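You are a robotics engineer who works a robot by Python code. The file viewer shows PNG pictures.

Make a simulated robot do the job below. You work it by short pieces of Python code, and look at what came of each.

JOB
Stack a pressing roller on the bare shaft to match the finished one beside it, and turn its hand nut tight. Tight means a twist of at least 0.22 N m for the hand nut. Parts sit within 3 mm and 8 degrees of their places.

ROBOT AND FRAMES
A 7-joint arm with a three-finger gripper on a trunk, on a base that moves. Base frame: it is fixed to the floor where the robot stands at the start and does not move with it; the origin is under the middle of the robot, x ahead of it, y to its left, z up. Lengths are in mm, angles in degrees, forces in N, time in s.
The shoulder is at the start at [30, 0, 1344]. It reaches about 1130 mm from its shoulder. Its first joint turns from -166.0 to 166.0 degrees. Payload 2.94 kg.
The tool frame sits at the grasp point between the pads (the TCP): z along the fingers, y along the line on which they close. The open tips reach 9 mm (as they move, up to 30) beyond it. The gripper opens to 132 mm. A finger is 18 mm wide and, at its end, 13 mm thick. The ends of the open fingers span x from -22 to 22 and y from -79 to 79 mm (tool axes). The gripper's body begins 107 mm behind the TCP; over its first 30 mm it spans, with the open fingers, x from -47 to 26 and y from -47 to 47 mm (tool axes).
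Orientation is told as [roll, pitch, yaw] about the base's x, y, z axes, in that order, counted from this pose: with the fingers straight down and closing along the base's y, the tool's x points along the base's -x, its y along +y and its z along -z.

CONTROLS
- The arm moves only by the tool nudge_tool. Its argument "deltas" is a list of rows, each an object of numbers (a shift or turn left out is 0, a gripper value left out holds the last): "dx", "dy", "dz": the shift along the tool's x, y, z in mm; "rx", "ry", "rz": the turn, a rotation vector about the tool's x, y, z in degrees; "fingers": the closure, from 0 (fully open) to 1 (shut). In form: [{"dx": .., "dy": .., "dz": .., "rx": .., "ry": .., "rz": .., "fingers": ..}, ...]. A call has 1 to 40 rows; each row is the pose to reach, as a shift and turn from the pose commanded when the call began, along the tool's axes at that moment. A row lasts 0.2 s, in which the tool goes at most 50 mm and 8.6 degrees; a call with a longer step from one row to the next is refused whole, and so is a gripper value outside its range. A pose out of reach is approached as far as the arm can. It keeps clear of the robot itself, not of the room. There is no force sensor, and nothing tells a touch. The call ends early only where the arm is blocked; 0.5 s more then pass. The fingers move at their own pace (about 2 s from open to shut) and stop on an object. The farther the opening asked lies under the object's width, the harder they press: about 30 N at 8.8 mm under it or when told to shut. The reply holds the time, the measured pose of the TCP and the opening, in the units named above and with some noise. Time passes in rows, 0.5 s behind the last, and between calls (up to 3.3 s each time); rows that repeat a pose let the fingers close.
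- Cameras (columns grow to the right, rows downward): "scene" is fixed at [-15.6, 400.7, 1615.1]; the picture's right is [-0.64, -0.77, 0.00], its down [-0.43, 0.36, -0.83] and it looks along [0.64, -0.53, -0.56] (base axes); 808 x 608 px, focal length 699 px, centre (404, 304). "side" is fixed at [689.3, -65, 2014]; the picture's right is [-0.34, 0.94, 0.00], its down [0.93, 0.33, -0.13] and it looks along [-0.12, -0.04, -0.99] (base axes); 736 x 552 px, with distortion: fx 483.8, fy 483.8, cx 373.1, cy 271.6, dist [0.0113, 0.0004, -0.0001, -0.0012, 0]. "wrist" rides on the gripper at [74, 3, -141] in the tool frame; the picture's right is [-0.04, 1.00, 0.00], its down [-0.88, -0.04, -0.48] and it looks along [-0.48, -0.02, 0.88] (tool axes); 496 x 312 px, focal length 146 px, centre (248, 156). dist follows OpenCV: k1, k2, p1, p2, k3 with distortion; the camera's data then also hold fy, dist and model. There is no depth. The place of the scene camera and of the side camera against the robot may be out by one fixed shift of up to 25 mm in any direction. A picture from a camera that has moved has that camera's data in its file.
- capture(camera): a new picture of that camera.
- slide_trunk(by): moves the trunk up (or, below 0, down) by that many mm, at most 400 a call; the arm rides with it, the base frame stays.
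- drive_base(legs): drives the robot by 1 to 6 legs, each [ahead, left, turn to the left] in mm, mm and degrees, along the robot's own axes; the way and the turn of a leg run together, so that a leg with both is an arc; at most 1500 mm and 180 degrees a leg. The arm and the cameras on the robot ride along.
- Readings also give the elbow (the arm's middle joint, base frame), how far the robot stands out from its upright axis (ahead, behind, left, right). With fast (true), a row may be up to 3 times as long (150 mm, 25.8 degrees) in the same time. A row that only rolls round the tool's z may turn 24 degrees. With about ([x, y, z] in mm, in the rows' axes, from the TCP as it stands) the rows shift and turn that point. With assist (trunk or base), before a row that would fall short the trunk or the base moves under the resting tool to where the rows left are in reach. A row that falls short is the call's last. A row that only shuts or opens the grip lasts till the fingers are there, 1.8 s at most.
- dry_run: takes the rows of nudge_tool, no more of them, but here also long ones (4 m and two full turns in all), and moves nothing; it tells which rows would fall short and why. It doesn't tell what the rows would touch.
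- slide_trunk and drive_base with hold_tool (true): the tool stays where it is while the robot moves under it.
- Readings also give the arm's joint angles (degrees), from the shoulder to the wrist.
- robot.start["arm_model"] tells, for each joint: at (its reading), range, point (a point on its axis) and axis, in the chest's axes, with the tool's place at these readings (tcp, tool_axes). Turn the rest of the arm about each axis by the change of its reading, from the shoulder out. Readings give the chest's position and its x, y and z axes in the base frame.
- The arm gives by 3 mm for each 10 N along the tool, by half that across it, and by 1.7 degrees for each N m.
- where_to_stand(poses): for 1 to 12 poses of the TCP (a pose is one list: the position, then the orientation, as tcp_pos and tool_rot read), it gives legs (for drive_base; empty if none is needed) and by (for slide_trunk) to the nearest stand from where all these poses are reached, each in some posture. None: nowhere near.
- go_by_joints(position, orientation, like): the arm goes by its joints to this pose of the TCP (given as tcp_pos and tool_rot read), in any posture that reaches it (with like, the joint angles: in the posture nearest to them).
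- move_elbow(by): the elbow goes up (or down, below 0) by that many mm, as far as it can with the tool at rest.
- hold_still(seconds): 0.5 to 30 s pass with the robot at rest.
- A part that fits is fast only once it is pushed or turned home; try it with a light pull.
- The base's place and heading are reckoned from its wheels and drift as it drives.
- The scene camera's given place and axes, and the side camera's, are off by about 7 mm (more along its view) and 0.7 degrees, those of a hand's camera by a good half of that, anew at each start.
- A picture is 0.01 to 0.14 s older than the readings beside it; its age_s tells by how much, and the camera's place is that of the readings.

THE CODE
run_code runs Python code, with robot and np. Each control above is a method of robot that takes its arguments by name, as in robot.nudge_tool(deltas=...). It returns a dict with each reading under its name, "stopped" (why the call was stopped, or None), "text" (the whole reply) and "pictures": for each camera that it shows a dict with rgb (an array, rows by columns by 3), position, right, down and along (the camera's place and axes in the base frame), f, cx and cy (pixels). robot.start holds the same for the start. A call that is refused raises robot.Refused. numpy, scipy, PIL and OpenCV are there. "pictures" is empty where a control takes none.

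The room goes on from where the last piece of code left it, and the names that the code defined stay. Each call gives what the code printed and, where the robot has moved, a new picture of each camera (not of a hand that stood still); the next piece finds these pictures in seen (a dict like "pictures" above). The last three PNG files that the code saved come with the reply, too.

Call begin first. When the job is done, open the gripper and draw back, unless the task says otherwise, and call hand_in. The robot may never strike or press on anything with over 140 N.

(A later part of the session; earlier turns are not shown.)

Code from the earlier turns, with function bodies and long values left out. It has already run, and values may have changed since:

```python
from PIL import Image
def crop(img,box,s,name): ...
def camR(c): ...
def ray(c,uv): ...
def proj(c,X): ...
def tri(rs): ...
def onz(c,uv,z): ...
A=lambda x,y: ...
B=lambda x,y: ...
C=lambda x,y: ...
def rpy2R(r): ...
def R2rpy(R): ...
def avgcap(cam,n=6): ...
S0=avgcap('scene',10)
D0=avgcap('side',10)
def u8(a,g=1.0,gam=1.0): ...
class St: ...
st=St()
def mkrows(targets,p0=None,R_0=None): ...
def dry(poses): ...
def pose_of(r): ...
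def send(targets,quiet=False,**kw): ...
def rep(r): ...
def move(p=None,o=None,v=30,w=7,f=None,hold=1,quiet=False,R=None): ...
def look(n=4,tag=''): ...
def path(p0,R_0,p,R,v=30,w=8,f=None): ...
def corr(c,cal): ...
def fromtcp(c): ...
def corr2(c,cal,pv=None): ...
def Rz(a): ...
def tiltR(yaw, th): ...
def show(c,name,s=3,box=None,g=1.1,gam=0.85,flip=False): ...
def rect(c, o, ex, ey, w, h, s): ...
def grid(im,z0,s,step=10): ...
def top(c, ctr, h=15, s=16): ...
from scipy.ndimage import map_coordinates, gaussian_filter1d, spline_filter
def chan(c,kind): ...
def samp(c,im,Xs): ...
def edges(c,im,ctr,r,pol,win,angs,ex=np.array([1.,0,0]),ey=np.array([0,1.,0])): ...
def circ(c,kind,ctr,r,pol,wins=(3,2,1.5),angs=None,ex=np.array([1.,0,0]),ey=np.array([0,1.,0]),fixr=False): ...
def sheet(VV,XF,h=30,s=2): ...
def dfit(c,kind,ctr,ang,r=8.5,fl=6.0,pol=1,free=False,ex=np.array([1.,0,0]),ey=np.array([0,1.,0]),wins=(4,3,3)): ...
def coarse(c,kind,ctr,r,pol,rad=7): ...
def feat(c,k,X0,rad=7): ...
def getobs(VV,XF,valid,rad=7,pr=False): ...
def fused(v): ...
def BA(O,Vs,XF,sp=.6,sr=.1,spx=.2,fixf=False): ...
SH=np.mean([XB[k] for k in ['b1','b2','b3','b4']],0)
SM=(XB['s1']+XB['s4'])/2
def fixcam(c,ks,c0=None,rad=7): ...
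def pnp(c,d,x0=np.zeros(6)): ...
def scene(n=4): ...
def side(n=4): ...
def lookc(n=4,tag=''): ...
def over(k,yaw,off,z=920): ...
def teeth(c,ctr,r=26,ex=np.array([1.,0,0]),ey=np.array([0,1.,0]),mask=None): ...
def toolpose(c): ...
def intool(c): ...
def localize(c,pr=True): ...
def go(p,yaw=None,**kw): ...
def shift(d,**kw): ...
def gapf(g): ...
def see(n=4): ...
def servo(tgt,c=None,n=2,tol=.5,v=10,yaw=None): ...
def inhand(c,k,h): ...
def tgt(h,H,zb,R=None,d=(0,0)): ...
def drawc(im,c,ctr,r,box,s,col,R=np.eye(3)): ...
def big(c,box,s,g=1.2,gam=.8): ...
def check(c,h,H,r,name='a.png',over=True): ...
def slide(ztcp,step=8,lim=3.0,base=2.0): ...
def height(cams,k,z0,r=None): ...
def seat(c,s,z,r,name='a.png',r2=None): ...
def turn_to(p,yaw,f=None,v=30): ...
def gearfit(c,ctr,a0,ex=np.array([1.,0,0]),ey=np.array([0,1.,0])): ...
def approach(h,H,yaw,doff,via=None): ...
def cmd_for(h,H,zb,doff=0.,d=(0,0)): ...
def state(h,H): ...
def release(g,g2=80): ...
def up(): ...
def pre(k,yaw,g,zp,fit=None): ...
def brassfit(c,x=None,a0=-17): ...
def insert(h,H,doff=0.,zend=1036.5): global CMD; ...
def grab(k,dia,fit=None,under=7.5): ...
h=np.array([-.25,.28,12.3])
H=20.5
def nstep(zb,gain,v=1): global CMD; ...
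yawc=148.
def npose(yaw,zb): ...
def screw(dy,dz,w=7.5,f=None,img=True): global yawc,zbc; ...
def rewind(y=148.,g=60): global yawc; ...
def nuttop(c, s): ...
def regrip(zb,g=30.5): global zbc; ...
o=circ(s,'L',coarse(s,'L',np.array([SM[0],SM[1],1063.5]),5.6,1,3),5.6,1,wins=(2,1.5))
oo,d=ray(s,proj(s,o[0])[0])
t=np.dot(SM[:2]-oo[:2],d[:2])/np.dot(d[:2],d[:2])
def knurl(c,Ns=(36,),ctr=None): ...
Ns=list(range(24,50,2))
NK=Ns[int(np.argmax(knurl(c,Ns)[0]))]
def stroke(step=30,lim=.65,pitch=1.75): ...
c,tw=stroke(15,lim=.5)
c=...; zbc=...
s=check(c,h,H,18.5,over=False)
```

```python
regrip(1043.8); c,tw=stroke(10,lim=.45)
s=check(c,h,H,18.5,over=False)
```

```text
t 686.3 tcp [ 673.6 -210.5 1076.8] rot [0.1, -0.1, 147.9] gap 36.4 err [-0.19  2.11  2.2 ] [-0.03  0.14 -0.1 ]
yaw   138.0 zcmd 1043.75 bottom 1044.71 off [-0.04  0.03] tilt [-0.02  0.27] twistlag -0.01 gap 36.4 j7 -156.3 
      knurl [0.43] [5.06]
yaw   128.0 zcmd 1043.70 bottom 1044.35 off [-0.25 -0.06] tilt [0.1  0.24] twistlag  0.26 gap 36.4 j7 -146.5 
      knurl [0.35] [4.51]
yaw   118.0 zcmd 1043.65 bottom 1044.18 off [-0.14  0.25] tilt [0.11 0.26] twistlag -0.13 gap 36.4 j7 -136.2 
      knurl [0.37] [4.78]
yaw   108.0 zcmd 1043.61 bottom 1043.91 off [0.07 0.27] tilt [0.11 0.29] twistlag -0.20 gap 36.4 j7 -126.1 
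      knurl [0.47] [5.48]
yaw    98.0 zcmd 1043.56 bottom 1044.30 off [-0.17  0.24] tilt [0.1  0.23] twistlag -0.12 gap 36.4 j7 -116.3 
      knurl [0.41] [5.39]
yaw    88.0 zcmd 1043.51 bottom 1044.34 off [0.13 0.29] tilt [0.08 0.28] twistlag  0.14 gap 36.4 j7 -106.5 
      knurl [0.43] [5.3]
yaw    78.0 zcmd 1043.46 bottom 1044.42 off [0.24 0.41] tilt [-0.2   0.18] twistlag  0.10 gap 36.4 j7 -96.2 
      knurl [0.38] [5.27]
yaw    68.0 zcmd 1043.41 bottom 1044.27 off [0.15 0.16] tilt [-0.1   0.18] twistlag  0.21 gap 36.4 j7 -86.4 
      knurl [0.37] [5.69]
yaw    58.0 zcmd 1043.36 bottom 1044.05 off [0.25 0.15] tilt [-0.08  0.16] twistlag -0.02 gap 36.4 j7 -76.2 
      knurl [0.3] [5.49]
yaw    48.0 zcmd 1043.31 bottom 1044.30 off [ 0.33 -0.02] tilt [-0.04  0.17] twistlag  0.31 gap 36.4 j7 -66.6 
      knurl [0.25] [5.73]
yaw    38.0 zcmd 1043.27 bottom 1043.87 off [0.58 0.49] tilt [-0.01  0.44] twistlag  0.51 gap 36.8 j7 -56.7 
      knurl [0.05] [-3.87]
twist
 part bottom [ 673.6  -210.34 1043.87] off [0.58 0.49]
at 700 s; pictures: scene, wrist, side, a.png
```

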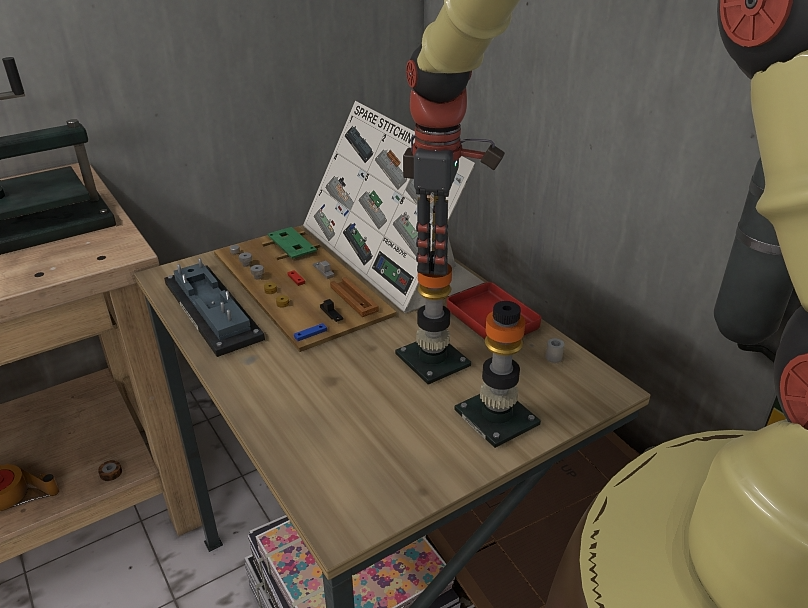

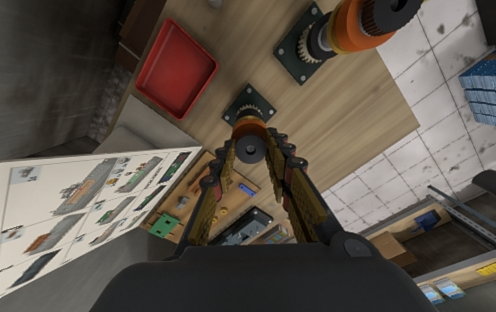

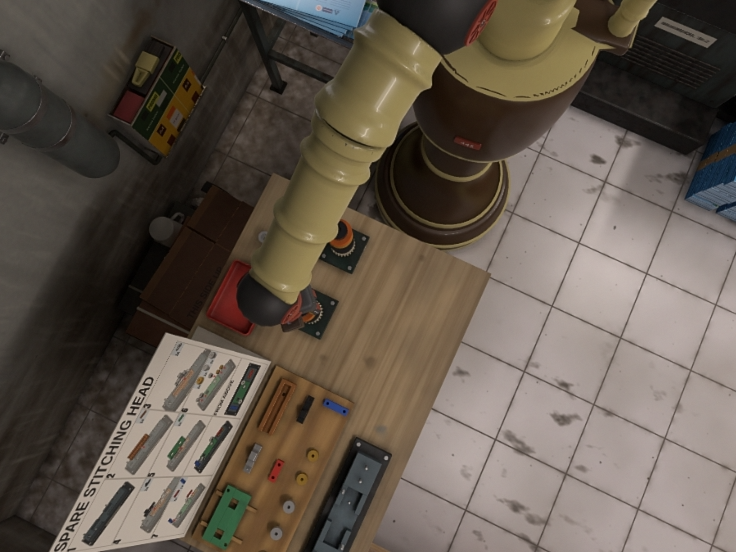

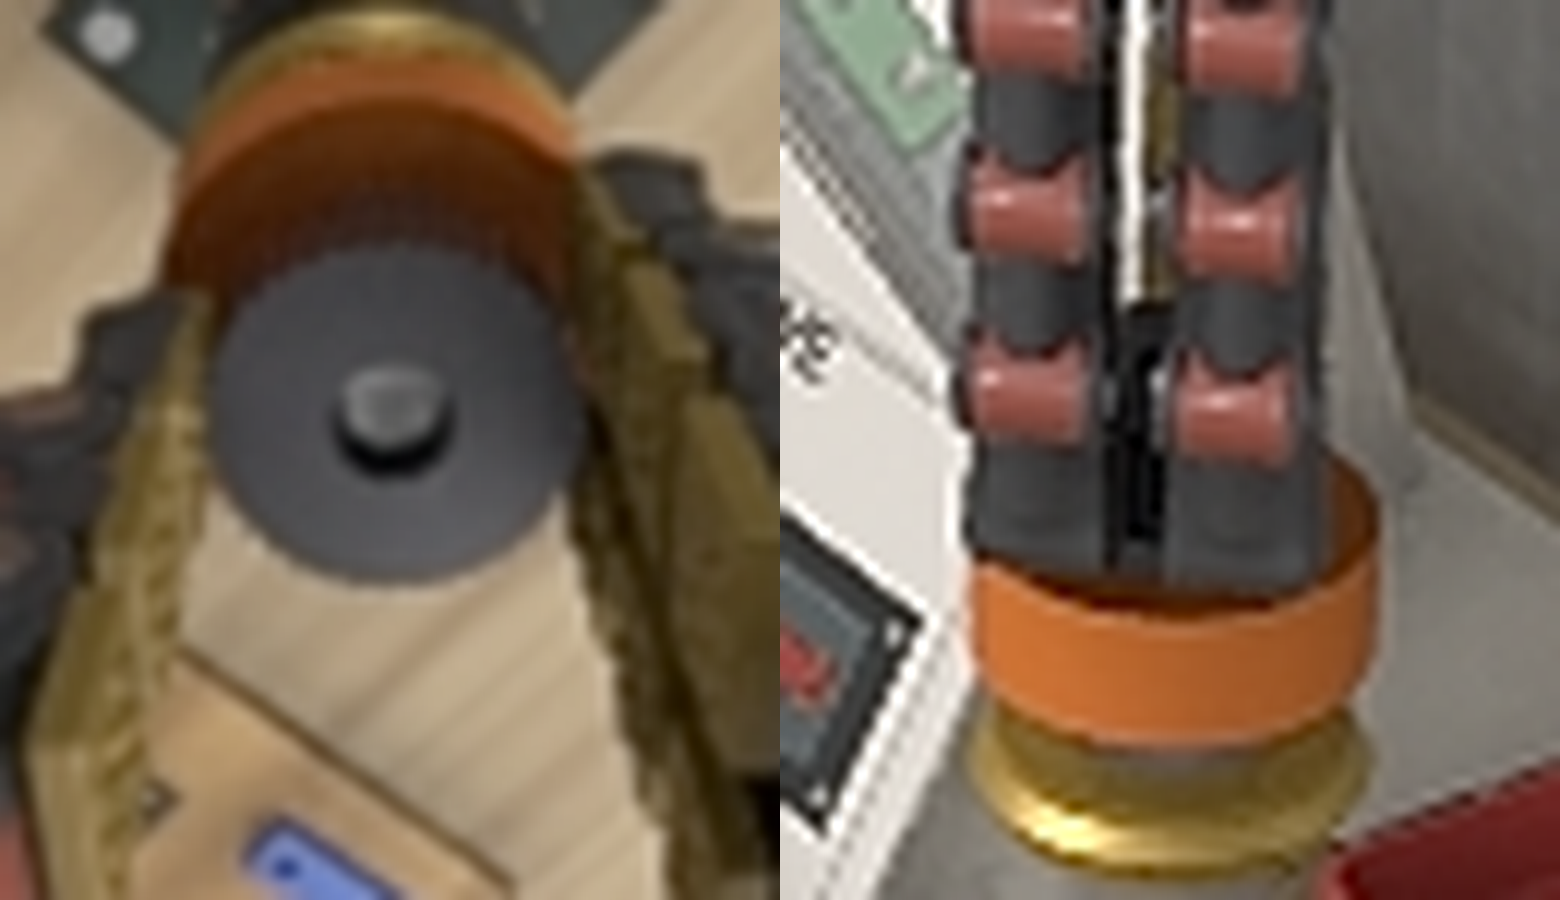

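```python
for i in range(5):
    c=screw(-3,-.01,w=1.5); k=knurl(c,(30,40)); print('      knurl',k[0],k[1],'j1+j7+yaw',c['q'][0]+c['q'][6]+yawc)
    if c['lag']>.9: break
s=check(c,h,H,18.5,over=False)
```

```text
yaw    35.0 zcmd 1043.26 bottom 1044.03 off [0.22 0.26] tilt [ 0.05 -0.14] twistlag  0.56 gap 36.8 j7 -54.1 
      knurl [0.25 0.19] [ 1.95 -1.62] j1+j7+yaw -0.7999999999999972
yaw    32.0 zcmd 1043.25 bottom 1044.74 off [1.16 0.23] tilt [ 0.22 -0.15] twistlag  0.13 gap 36.8 j7 -51.0 
      knurl [0.32 0.14] [ 0.01 -3.17] j1+j7+yaw -0.6000000000000014
yaw    29.0 zcmd 1043.24 bottom 1044.76 off [1.19 0.05] tilt [0.04 0.15] twistlag  0.17 gap 36.8 j7 -47.7 
      knurl [0.21 0.19] [-1.79  2.21] j1+j7+yaw -0.40000000000000213
yaw    26.0 zcmd 1043.23 bottom 1044.94 off [ 1.   -0.34] tilt [0.1  0.12] twistlag  0.41 gap 36.8 j7 -44.8 
      knurl [0.31 0.27] [-5.81  0.54] j1+j7+yaw -0.49999999999999645
yaw    23.0 zcmd 1043.22 bottom 1045.21 off [ 0.6 -0.5] tilt [0.06 0.04] twistlag  0.45 gap 36.8 j7 -41.9 
      knurl [0.12 0.19] [-0.37 -2.31] j1+j7+yaw -0.5999999999999979
 part bottom [ 673.61 -211.32 1045.21] off [ 0.6 -0.5]
at 707 s; pictures: scene, wrist, side, a.png
```

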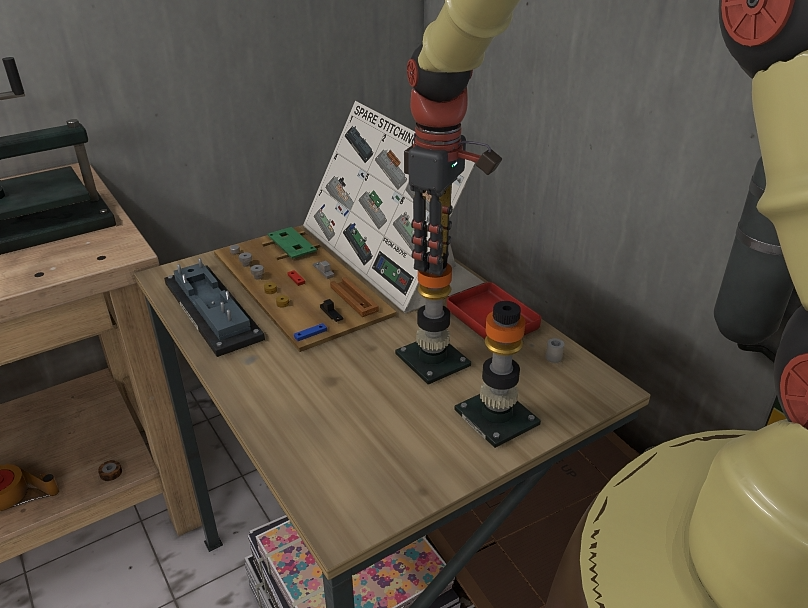

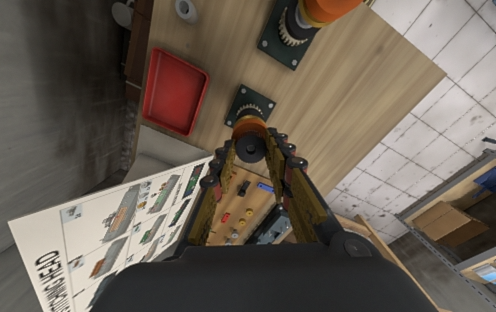

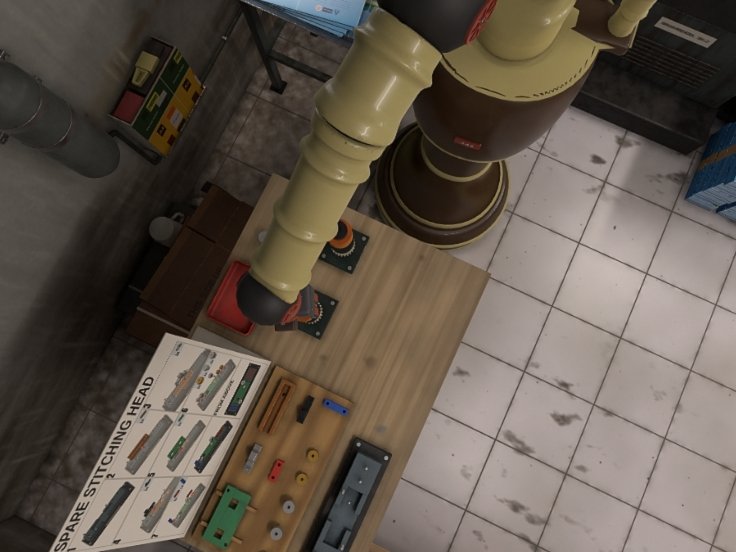

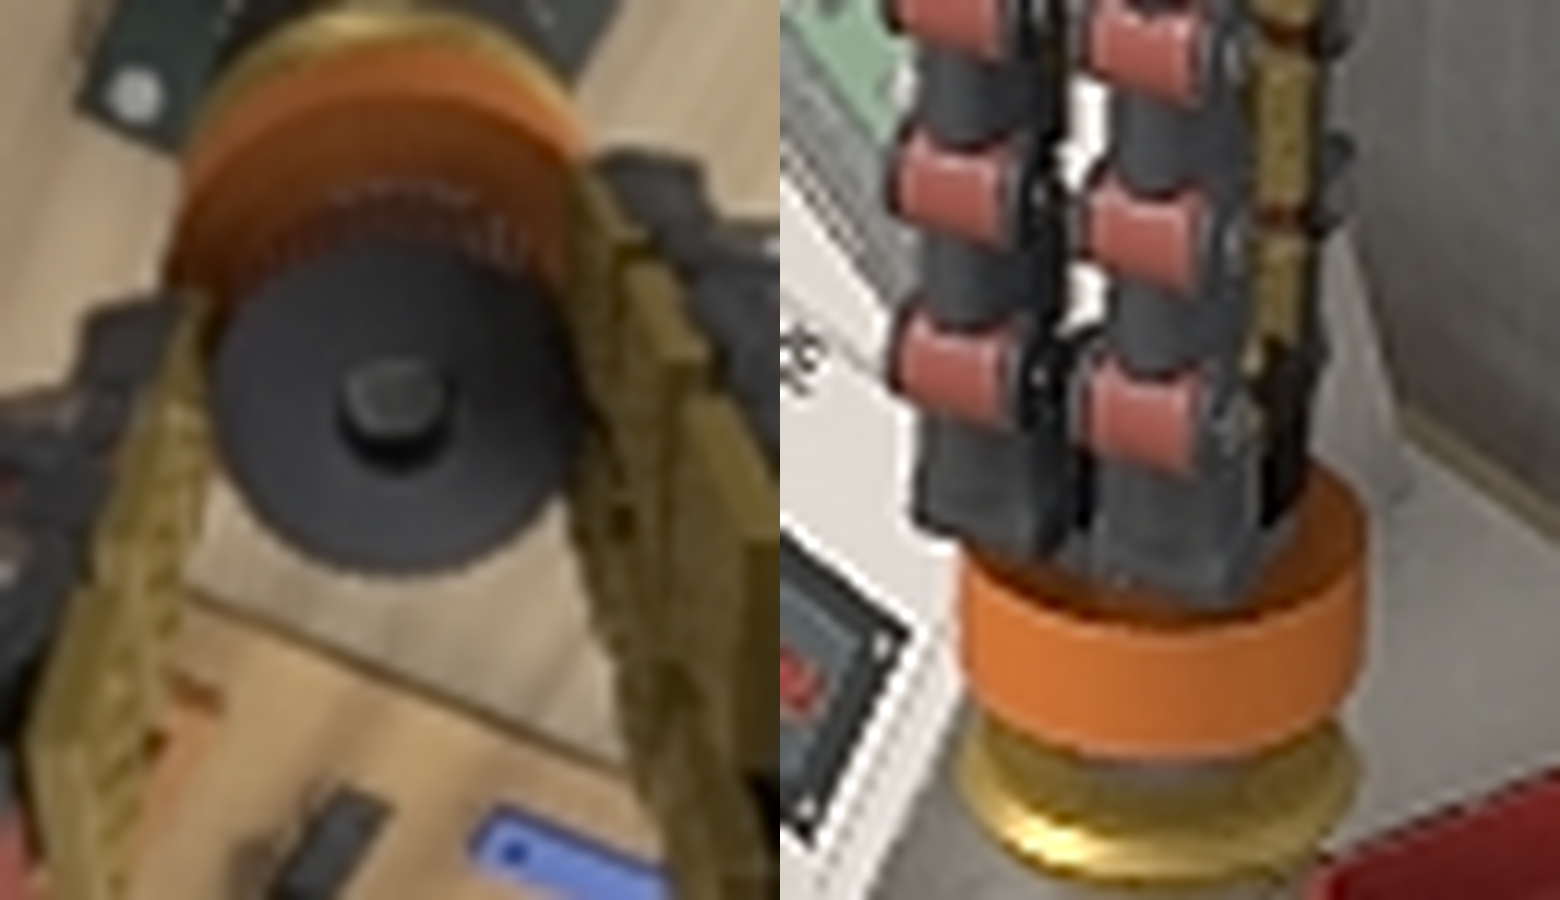

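```python
zbc=1043.3
c=rewind(100.); s=scene(8); print('nut top',nuttop(c,s)); c_before=c; s_before=s
regrip(1043.3,g=0.); 
c=screw(0,0); k=knurl(c,(30,40)); print('      knurl',k[0],k[1],'j1+j7+yaw',c['q'][0]+c['q'][6]+yawc)
for i in range(8):
    c=screw(-1.5,0,w=1.5); k=knurl(c,(30,40)); r=st.last
    print('      knurl',k[0],k[1],'j1+j7+yaw',round(c['q'][0]+c['q'][6]+yawc,2),'first reading lag',round(r['tool_rot'][2]-yawc,2))
    if c['lag']>1.2: break
s=check(c,h,H,18.5,over=False)
```

```text
loc ['b3', 'b2', 's4', 'b4'] [ 0.07 -0.01  0.16 -0.01  0.01 -0.02] rms 0.07
 tool [ 673.84 -210.95 1077.67] [ 0.17 -0.01 99.73] vs cmd [0.09 1.96 3.57] gap 60.6
nut top 1063.546001959147
t 715.1 tcp [ 674.  -209.5 1077. ] rot [0.2, 0.1, 99.6] gap 36.9 err [0.25 3.41 2.9 ] [-0.13  0.18 -0.4 ]
yaw   100.0 zcmd 1043.30 bottom 1043.85 off [0.08 0.52] tilt [-0.22  0.23] twistlag -0.34 gap 36.9 j7 -117.6 
      knurl [0.41 0.15] [-1.49  1.53] j1+j7+yaw 0.5
yaw    98.5 zcmd 1043.30 bottom 1044.08 off [0.03 0.62] tilt [0.11 0.13] twistlag  0.40 gap 36.9 j7 -117.4 
      knurl [0.5  0.34] [-3.34  1.15] j1+j7+yaw -0.6 first reading lag 0.5
yaw    97.0 zcmd 1043.30 bottom 1044.67 off [ 0.01 -0.17] tilt [0.2  0.21] twistlag  0.31 gap 36.9 j7 -115.8 
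      knurl [0.29 0.21] [-5.44 -0.64] j1+j7+yaw -0.5 first reading lag 0.3
yaw    95.5 zcmd 1043.30 bottom 1044.28 off [ 0.09 -0.46] tilt [0.05 0.19] twistlag  0.68 gap 36.3 j7 -114.4 
      knurl [0.35 0.22] [-6.   -0.99] j1+j7+yaw -0.7 first reading lag 0.7
yaw    94.0 zcmd 1043.30 bottom 1044.79 off [-0.08 -0.24] tilt [-0.06  0.14] twistlag  0.76 gap 36.3 j7 -112.9 
      knurl [0.27 0.15] [ 5.43 -1.09] j1+j7+yaw -0.7 first reading lag 0.8
yaw    92.5 zcmd 1043.30 bottom 1044.20 off [ 0.04 -0.32] tilt [-0.02  0.27] twistlag  0.53 gap 36.3 j7 -111.2 
      knurl [0.31 0.15] [ 5.59 -1.1 ] j1+j7+yaw -0.5 first reading lag 0.7
yaw    91.0 zcmd 1043.30 bottom 1044.66 off [ 0.14 -0.4 ] tilt [-0.02  0.29] twistlag  0.65 gap 36.3 j7 -109.8 
      knurl [0.36 0.14] [ 5.69 -1.04] j1+j7+yaw -0.6 first reading lag 0.7
yaw    89.5 zcmd 1043.30 bottom 1044.33 off [-0.12 -0.04] tilt [-0.11  0.31] twistlag  0.78 gap 36.6 j7 -108.3 
      knurl [0.33 0.15] [ 4.23 -2.2 ] j1+j7+yaw -0.6 first reading lag 0.8
yaw    88.0 zcmd 1043.30 bottom 1044.38 off [-0.02 -0.12] tilt [-0.06  0.08] twistlag  0.76 gap 36.6 j7 -106.9 
      knurl [0.21 0.21] [ 3.53 -1.97] j1+j7+yaw -0.7 first reading lag 0.8
 part bottom [ 673.   -210.94 1044.38] off [-0.02 -0.12]
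at 724 s; pictures: scene, wrist, side, a.png
```

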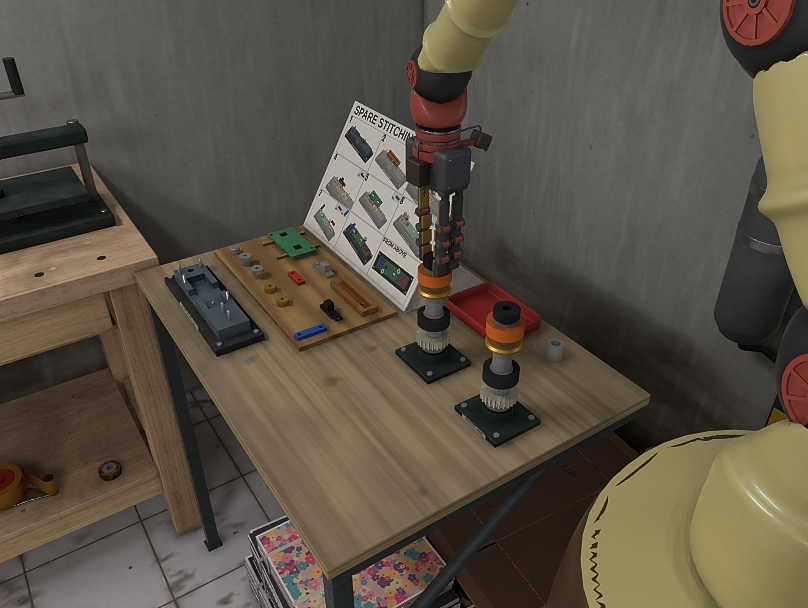

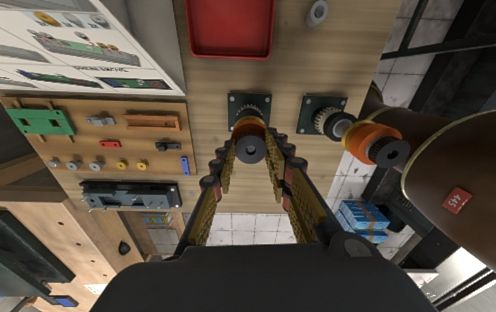

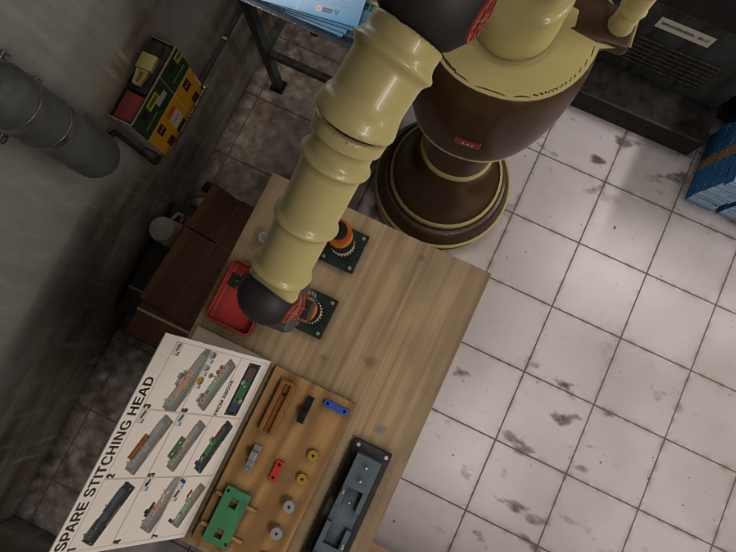

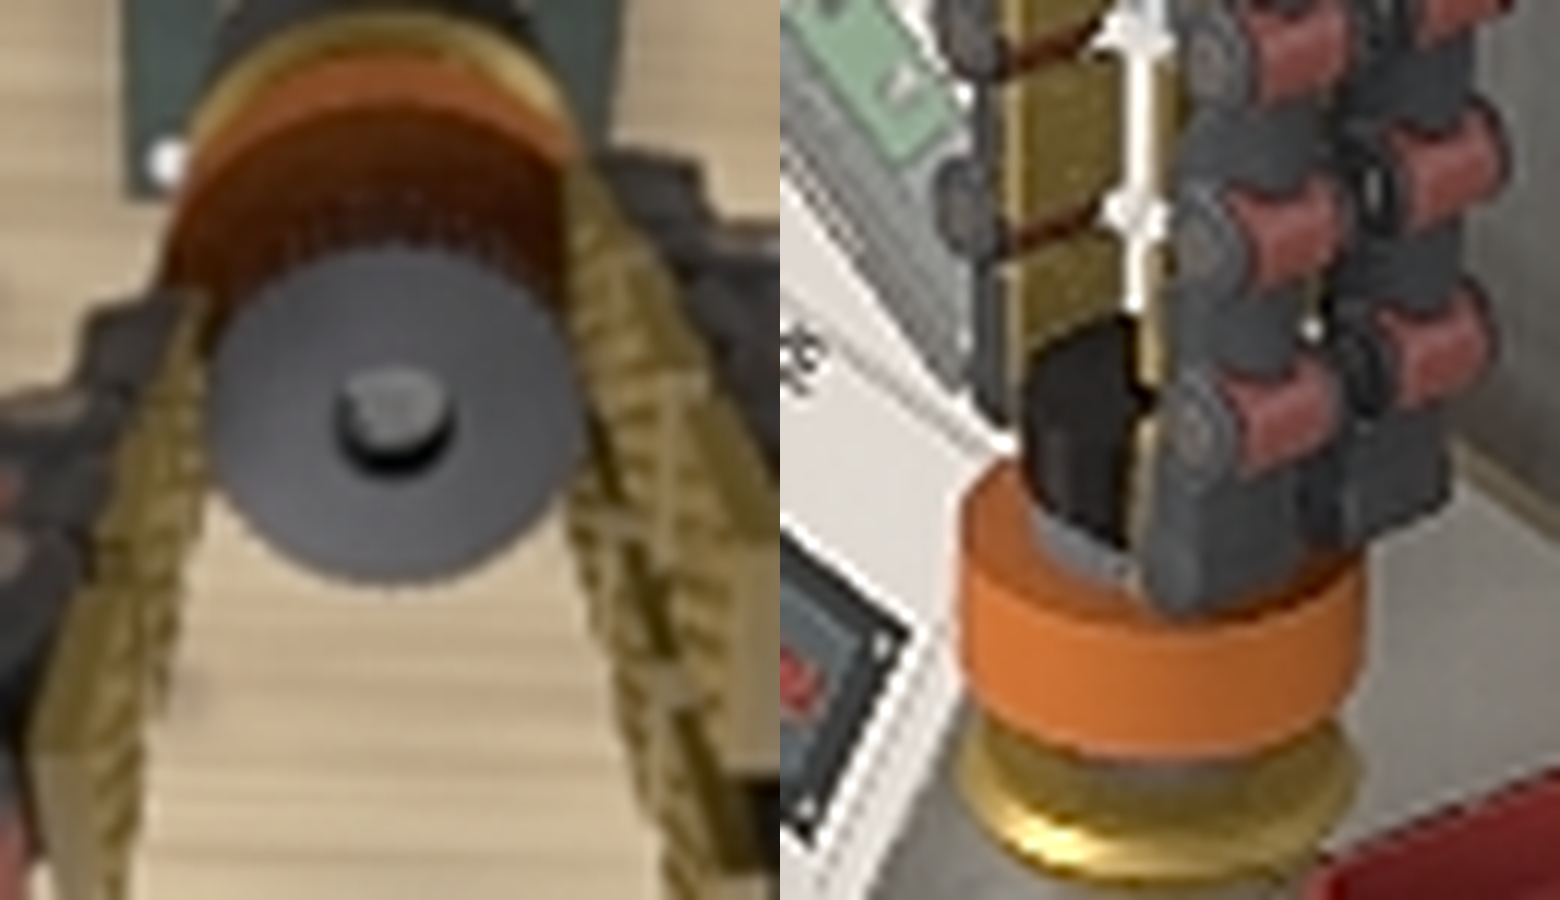

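```python
L1=[];L0=[]
for i in range(6):
    c=screw(-1.5,0,w=1.5); k=knurl(c,(30,)); L1.append(c['lag']); print('      knurl',k[0],k[1])
    if c['lag']>1.3: break
move(f=gapf(60),hold=3)
for i in range(6):
    c=screw(-1.5,0,w=1.5); L0.append(c['lag'])
print('gripped',np.mean(L1),'free',np.mean(L0),'torque N m',(np.mean(L1)-np.mean(L0))/1.7)
s=check(c,h,H,18.5,over=False)
```

```text
yaw    86.5 zcmd 1043.30 bottom 1044.42 off [-0.13 -0.1 ] tilt [-0.07  0.11] twistlag  0.61 gap 36.6 j7 -105.3 
      knurl [0.2] [3.64]
yaw    85.0 zcmd 1043.30 bottom 1044.53 off [ 0.2  -0.04] tilt [-0.08  0.17] twistlag  0.82 gap 36.6 j7 -104.0 
      knurl [0.21] [3.73]
yaw    83.5 zcmd 1043.30 bottom 1044.06 off [0.29 0.41] tilt [-0.    0.24] twistlag  0.49 gap 36.6 j7 -102.2 
      knurl [0.52] [1.28]
yaw    82.0 zcmd 1043.30 bottom 1044.21 off [0.88 0.94] tilt [0.11 0.44] twistlag  0.58 gap 36.6 j7 -100.8 
      knurl [0.3] [0.46]
yaw    80.5 zcmd 1043.30 bottom 1044.27 off [0.74 0.59] tilt [-0.11  0.18] twistlag  0.63 gap 36.6 j7 -99.2 
      knurl [0.3] [-0.45]
yaw    79.0 zcmd 1043.30 bottom 1044.42 off [0.78 0.91] tilt [-0.1   0.27] twistlag  0.87 gap 36.6 j7 -98.0 
      knurl [0.23] [-2.33]
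t 732.4 tcp [ 673.  -211.2 1078.4] rot [0.3, 0.0, 78.9] gap 59.9 err [-0.66  1.81  4.3 ] [ 0.06  0.29 -0.1 ]
yaw    77.5 zcmd 1043.30 bottom 1044.68 off [0.26 1.1 ] tilt [-0.4   0.03] twistlag  0.04 gap 59.9 j7 -95.5 
yaw    76.0 zcmd 1043.30 bottom 1045.39 off [0.61 0.53] tilt [-0.26  0.06] twistlag  0.09 gap 59.9 j7 -94.1 
yaw    74.5 zcmd 1043.30 bottom 1045.47 off [0.35 0.22] tilt [-0.17  0.11] twistlag  0.03 gap 59.9 j7 -92.6 
yaw    73.0 zcmd 1043.30 bottom 1045.45 off [0.21 0.44] tilt [-0.13  0.15] twistlag  0.03 gap 59.9 j7 -91.1 
yaw    71.5 zcmd 1043.30 bottom 1045.95 off [ 0.85 -0.  ] tilt [0.02 0.3 ] twistlag  0.03 gap 59.9 j7 -89.6 
yaw    70.0 zcmd 1043.30 bottom 1045.34 off [0.4  0.62] tilt [-0.02  0.3 ] twistlag -0.00 gap 59.9 j7 -88.2 
gripped 0.6667948665041282 free 0.03608399941443203 torque N m 0.3710063924057036
 part bottom [ 673.41 -210.2  1045.34] off [0.4  0.62]
at 739 s; pictures: scene, wrist, side, a.png
```

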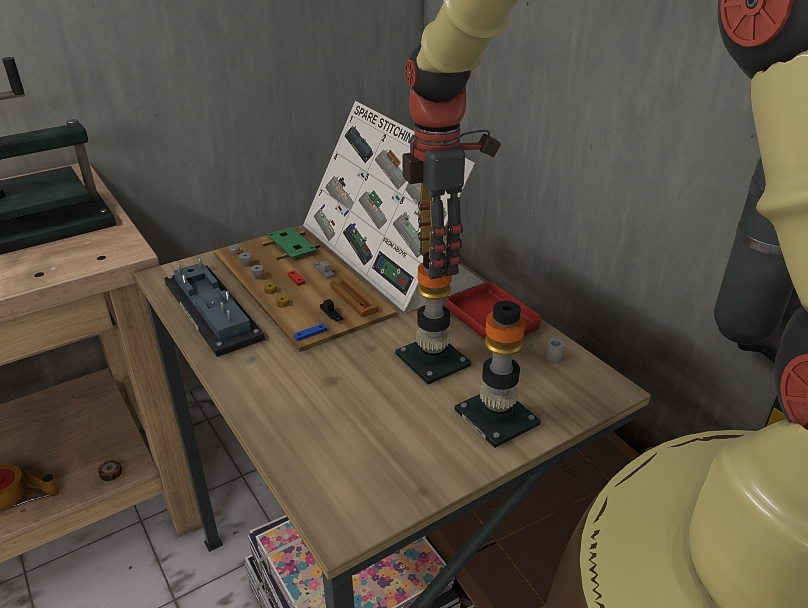

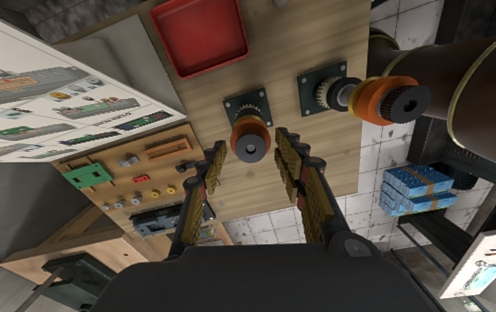

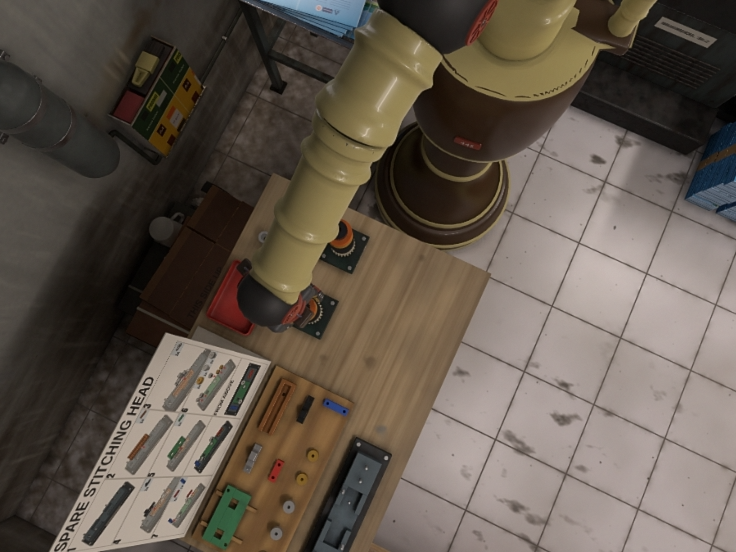

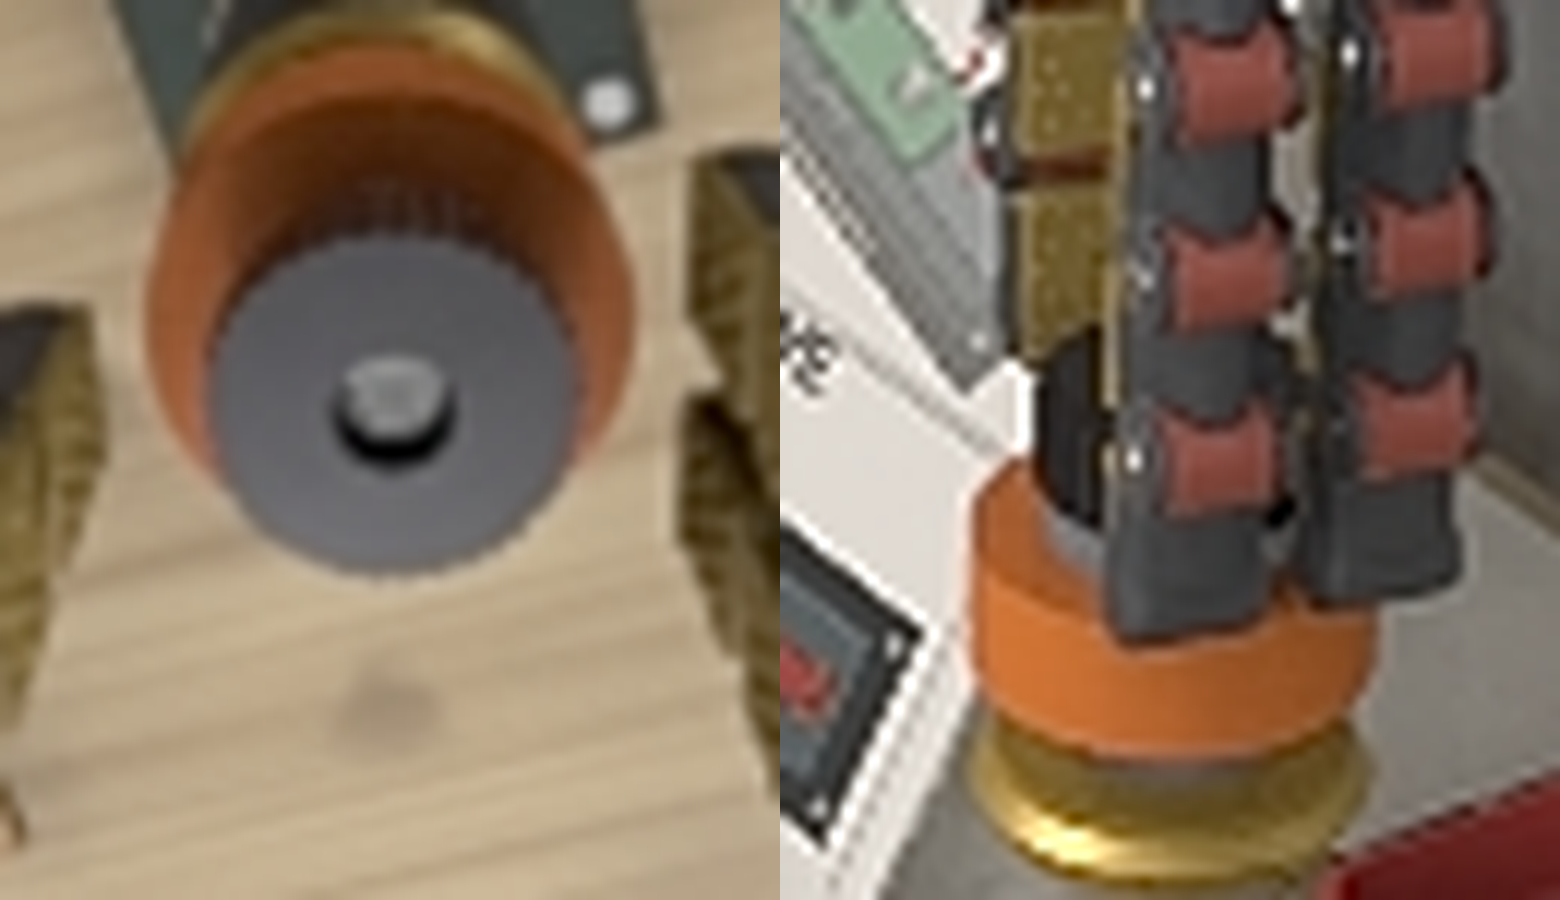

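```python
move([st.p[0],st.p[1],1140],v=15,f=0.3)
turn_to([600,-40,1140],-90,f=0); go([600,-30,1020],quiet=True)
Rt_=tiltR(-96,50); move([600,-40,1020],R=Rt_); move([596,-115,965],R=Rt_,v=15)
c=lookc(8); show(c,'a.png',3,flip=True)
ims=[]
for C_ in (SM,SH):
    d=C_[:2]-c['position'][:2]; d/=np.linalg.norm(d)
    ims.append(grid(u8(rect(c,[C_[0],C_[1],1085],[d[1],-d[0],0],[0,0,-1],(-45,45),(0,235),4.5),1.2,.8).copy(),1085,4.5))
Image.fromarray(np.hstack(ims)).save('b.png')
```

```text
t 740.2 tcp [ 674.8 -210.  1144.4] rot [0.2, 0.0, 70.1] gap 92.2 err [1.19 3.04 4.4 ] [0.07 0.19 0.1 ]
t 745.3 tcp [ 602.   -39.  1141.7] rot [-0.1, -0.2, -89.8] gap 131.9 err [0.8 2.2 3.5] [-0.2  0.1  0.2]
t 749.4 tcp [ 600.6  -37.6 1024.5] rot [0.3, -49.8, -96.1] gap 131.9 err [0.6 2.4 4.5] [ 0.18 -0.21  0.13]
t 751.5 tcp [ 594.6 -111.4  967.9] rot [0.1, -50.0, -96.3] gap 131.9 err [-1.4  3.6  2.9] [-0.01 -0.06 -0.22]
at 752 s; pictures: scene, wrist, side, a.png, b.png
```

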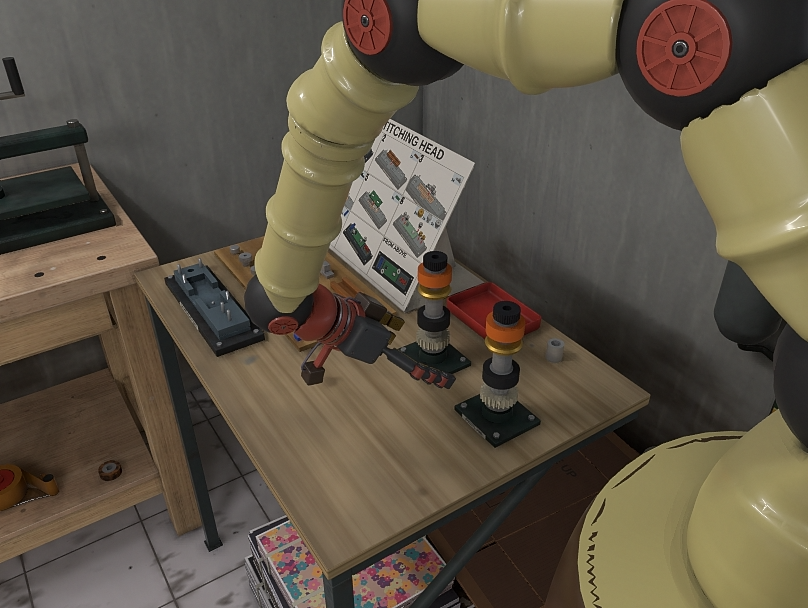

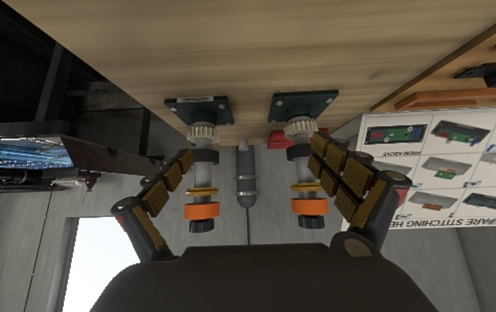

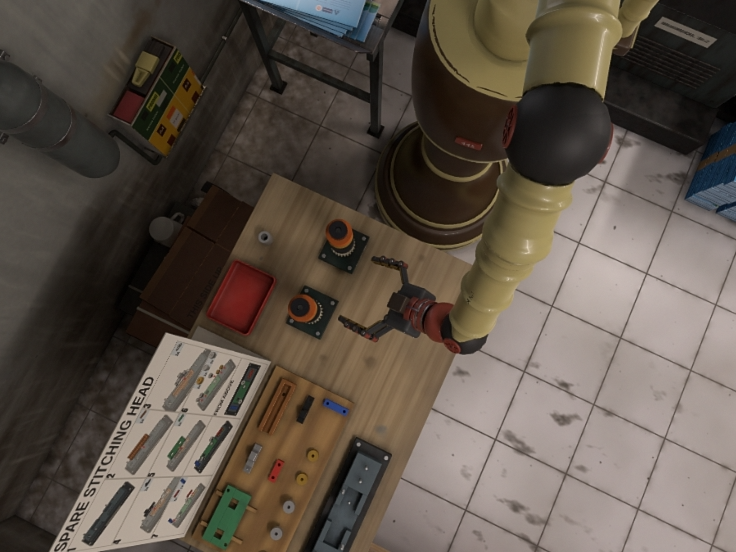

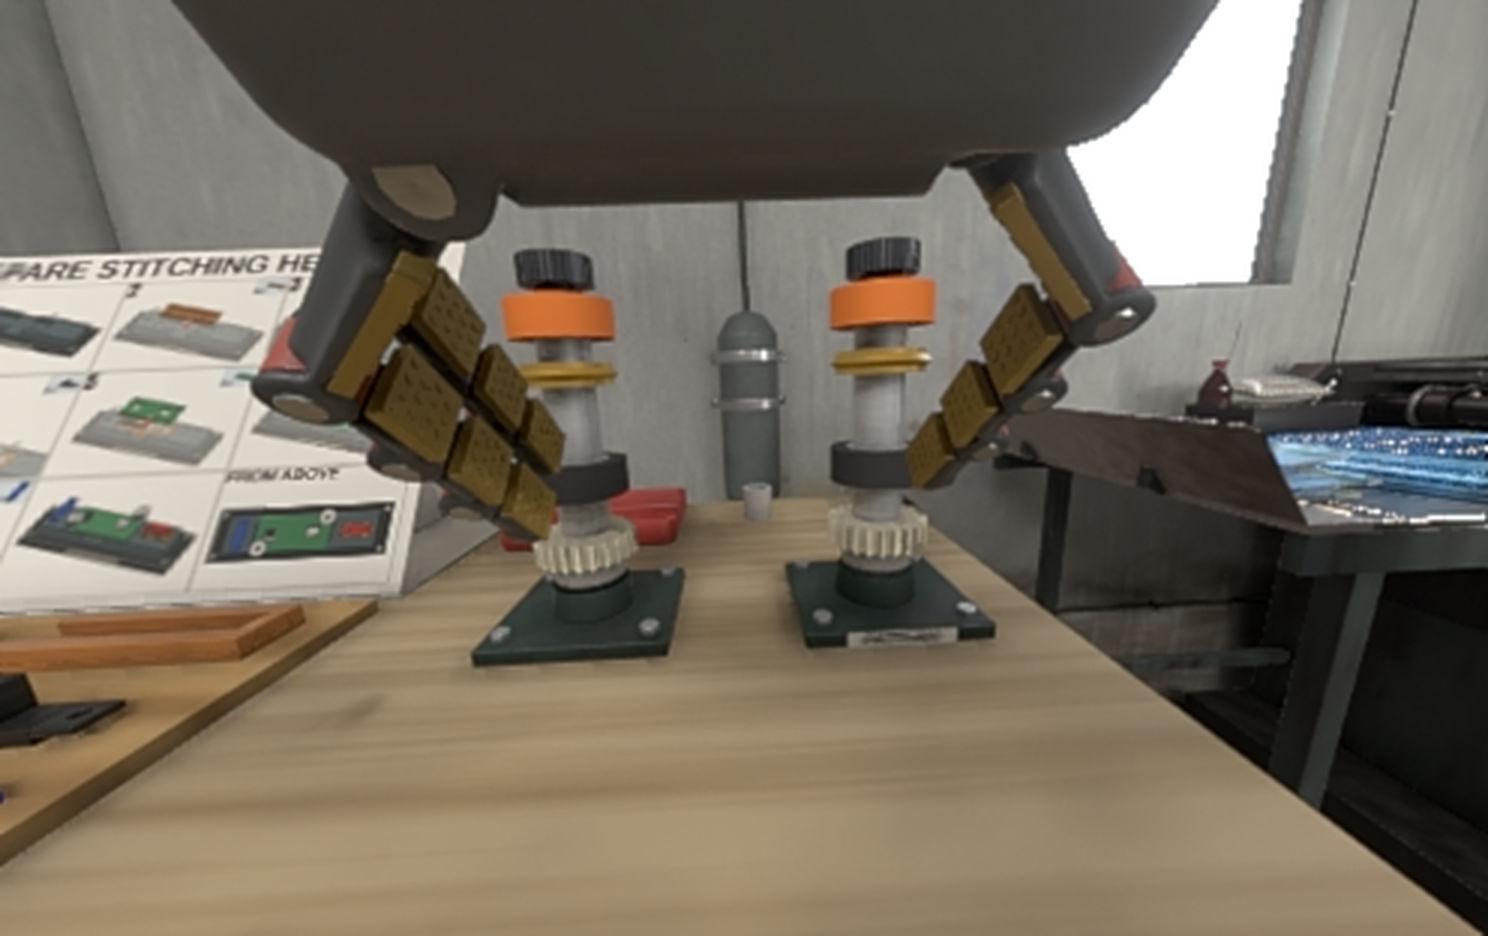

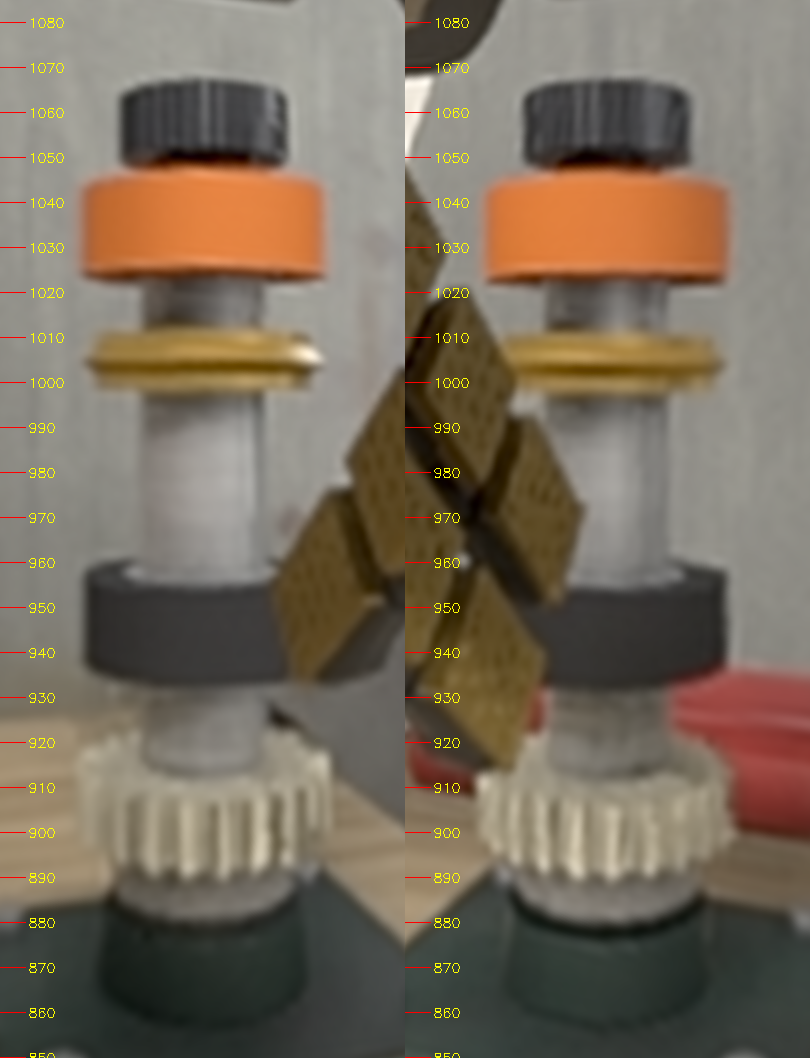

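```python
move([600,-30,1030],v=15); move([580,0,1200],[0,0,-90]); turn_to([450,-50,1350],0); r=move([340,-400,1350])
s=avgcap('scene',6); d=avgcap('side',6)
def dif(a,b):
    a=a['rgb'];b=b['rgb']*(a.mean()/b['rgb'].mean()); return u8(np.abs(a-b),4)
Image.fromarray(np.hstack([dif(S0,s)[:552],dif(D0,d)])).save('a.png')
```

```text
t 754.1 tcp [ 599.   -27.2 1035.7] rot [0.1, -49.9, -96.1] gap 131.9 err [-1.   2.8  5.7] [ 0.09 -0.07 -0.02]
t 756.7 tcp [ 578.3    1.6 1203.4] rot [0.0, -0.1, -89.9] gap 131.9 err [-1.7  1.6  3.4] [-0.1 -0.   0.1]
t 759.8 tcp [ 450.8  -48.8 1352.8] rot [-0.3, 0.2, 0.0] gap 131.9 err [-0.4  2.4  4.6] [-0.3  0.2  0. ]
t 763.7 tcp [ 339.4 -397.  1351.1] rot [0.1, 0.0, 0.0] gap 131.9 err [-0.6  3.   1.1] [0.1 0.  0. ]
at 764 s; pictures: scene, wrist, side, a.png
```

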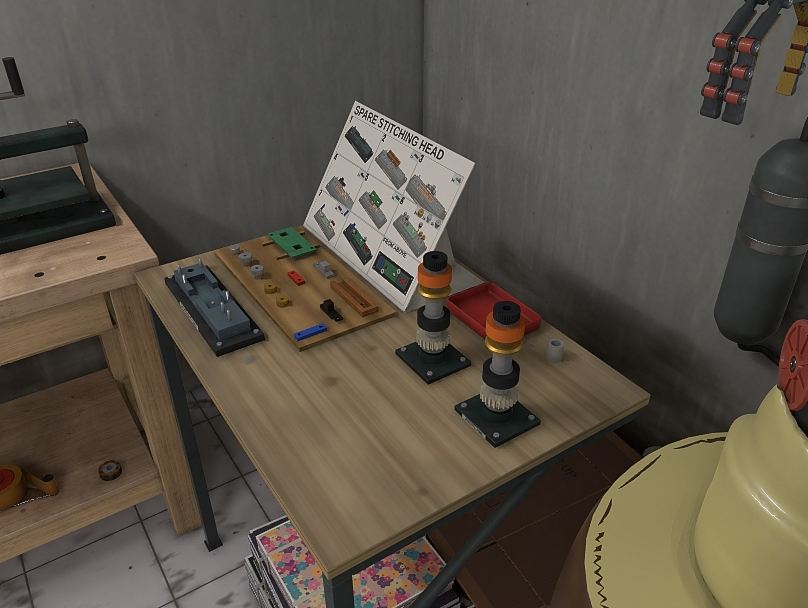

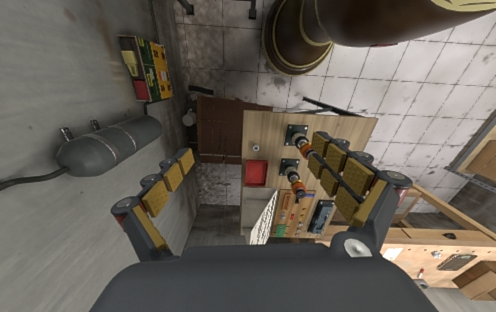

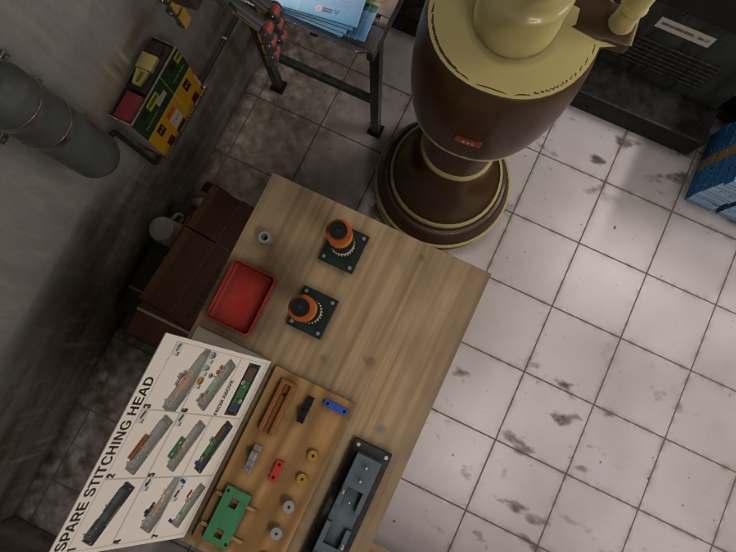

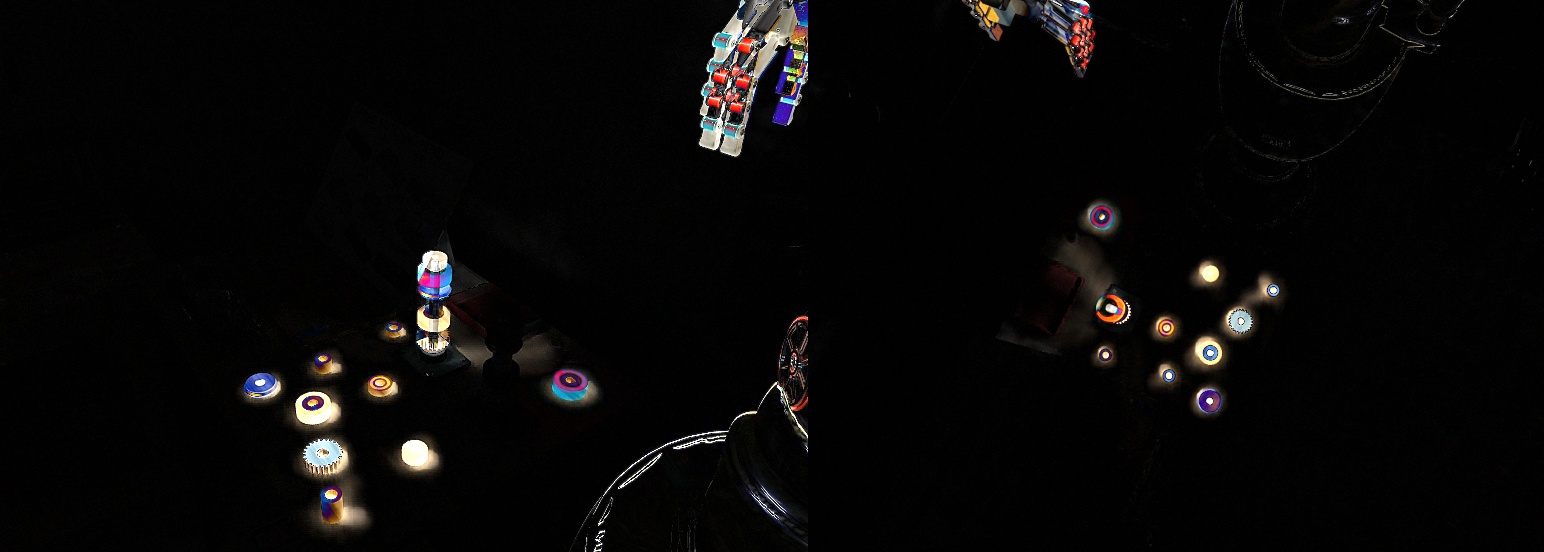

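Request:
hand_in()

```text
Handed in.
```

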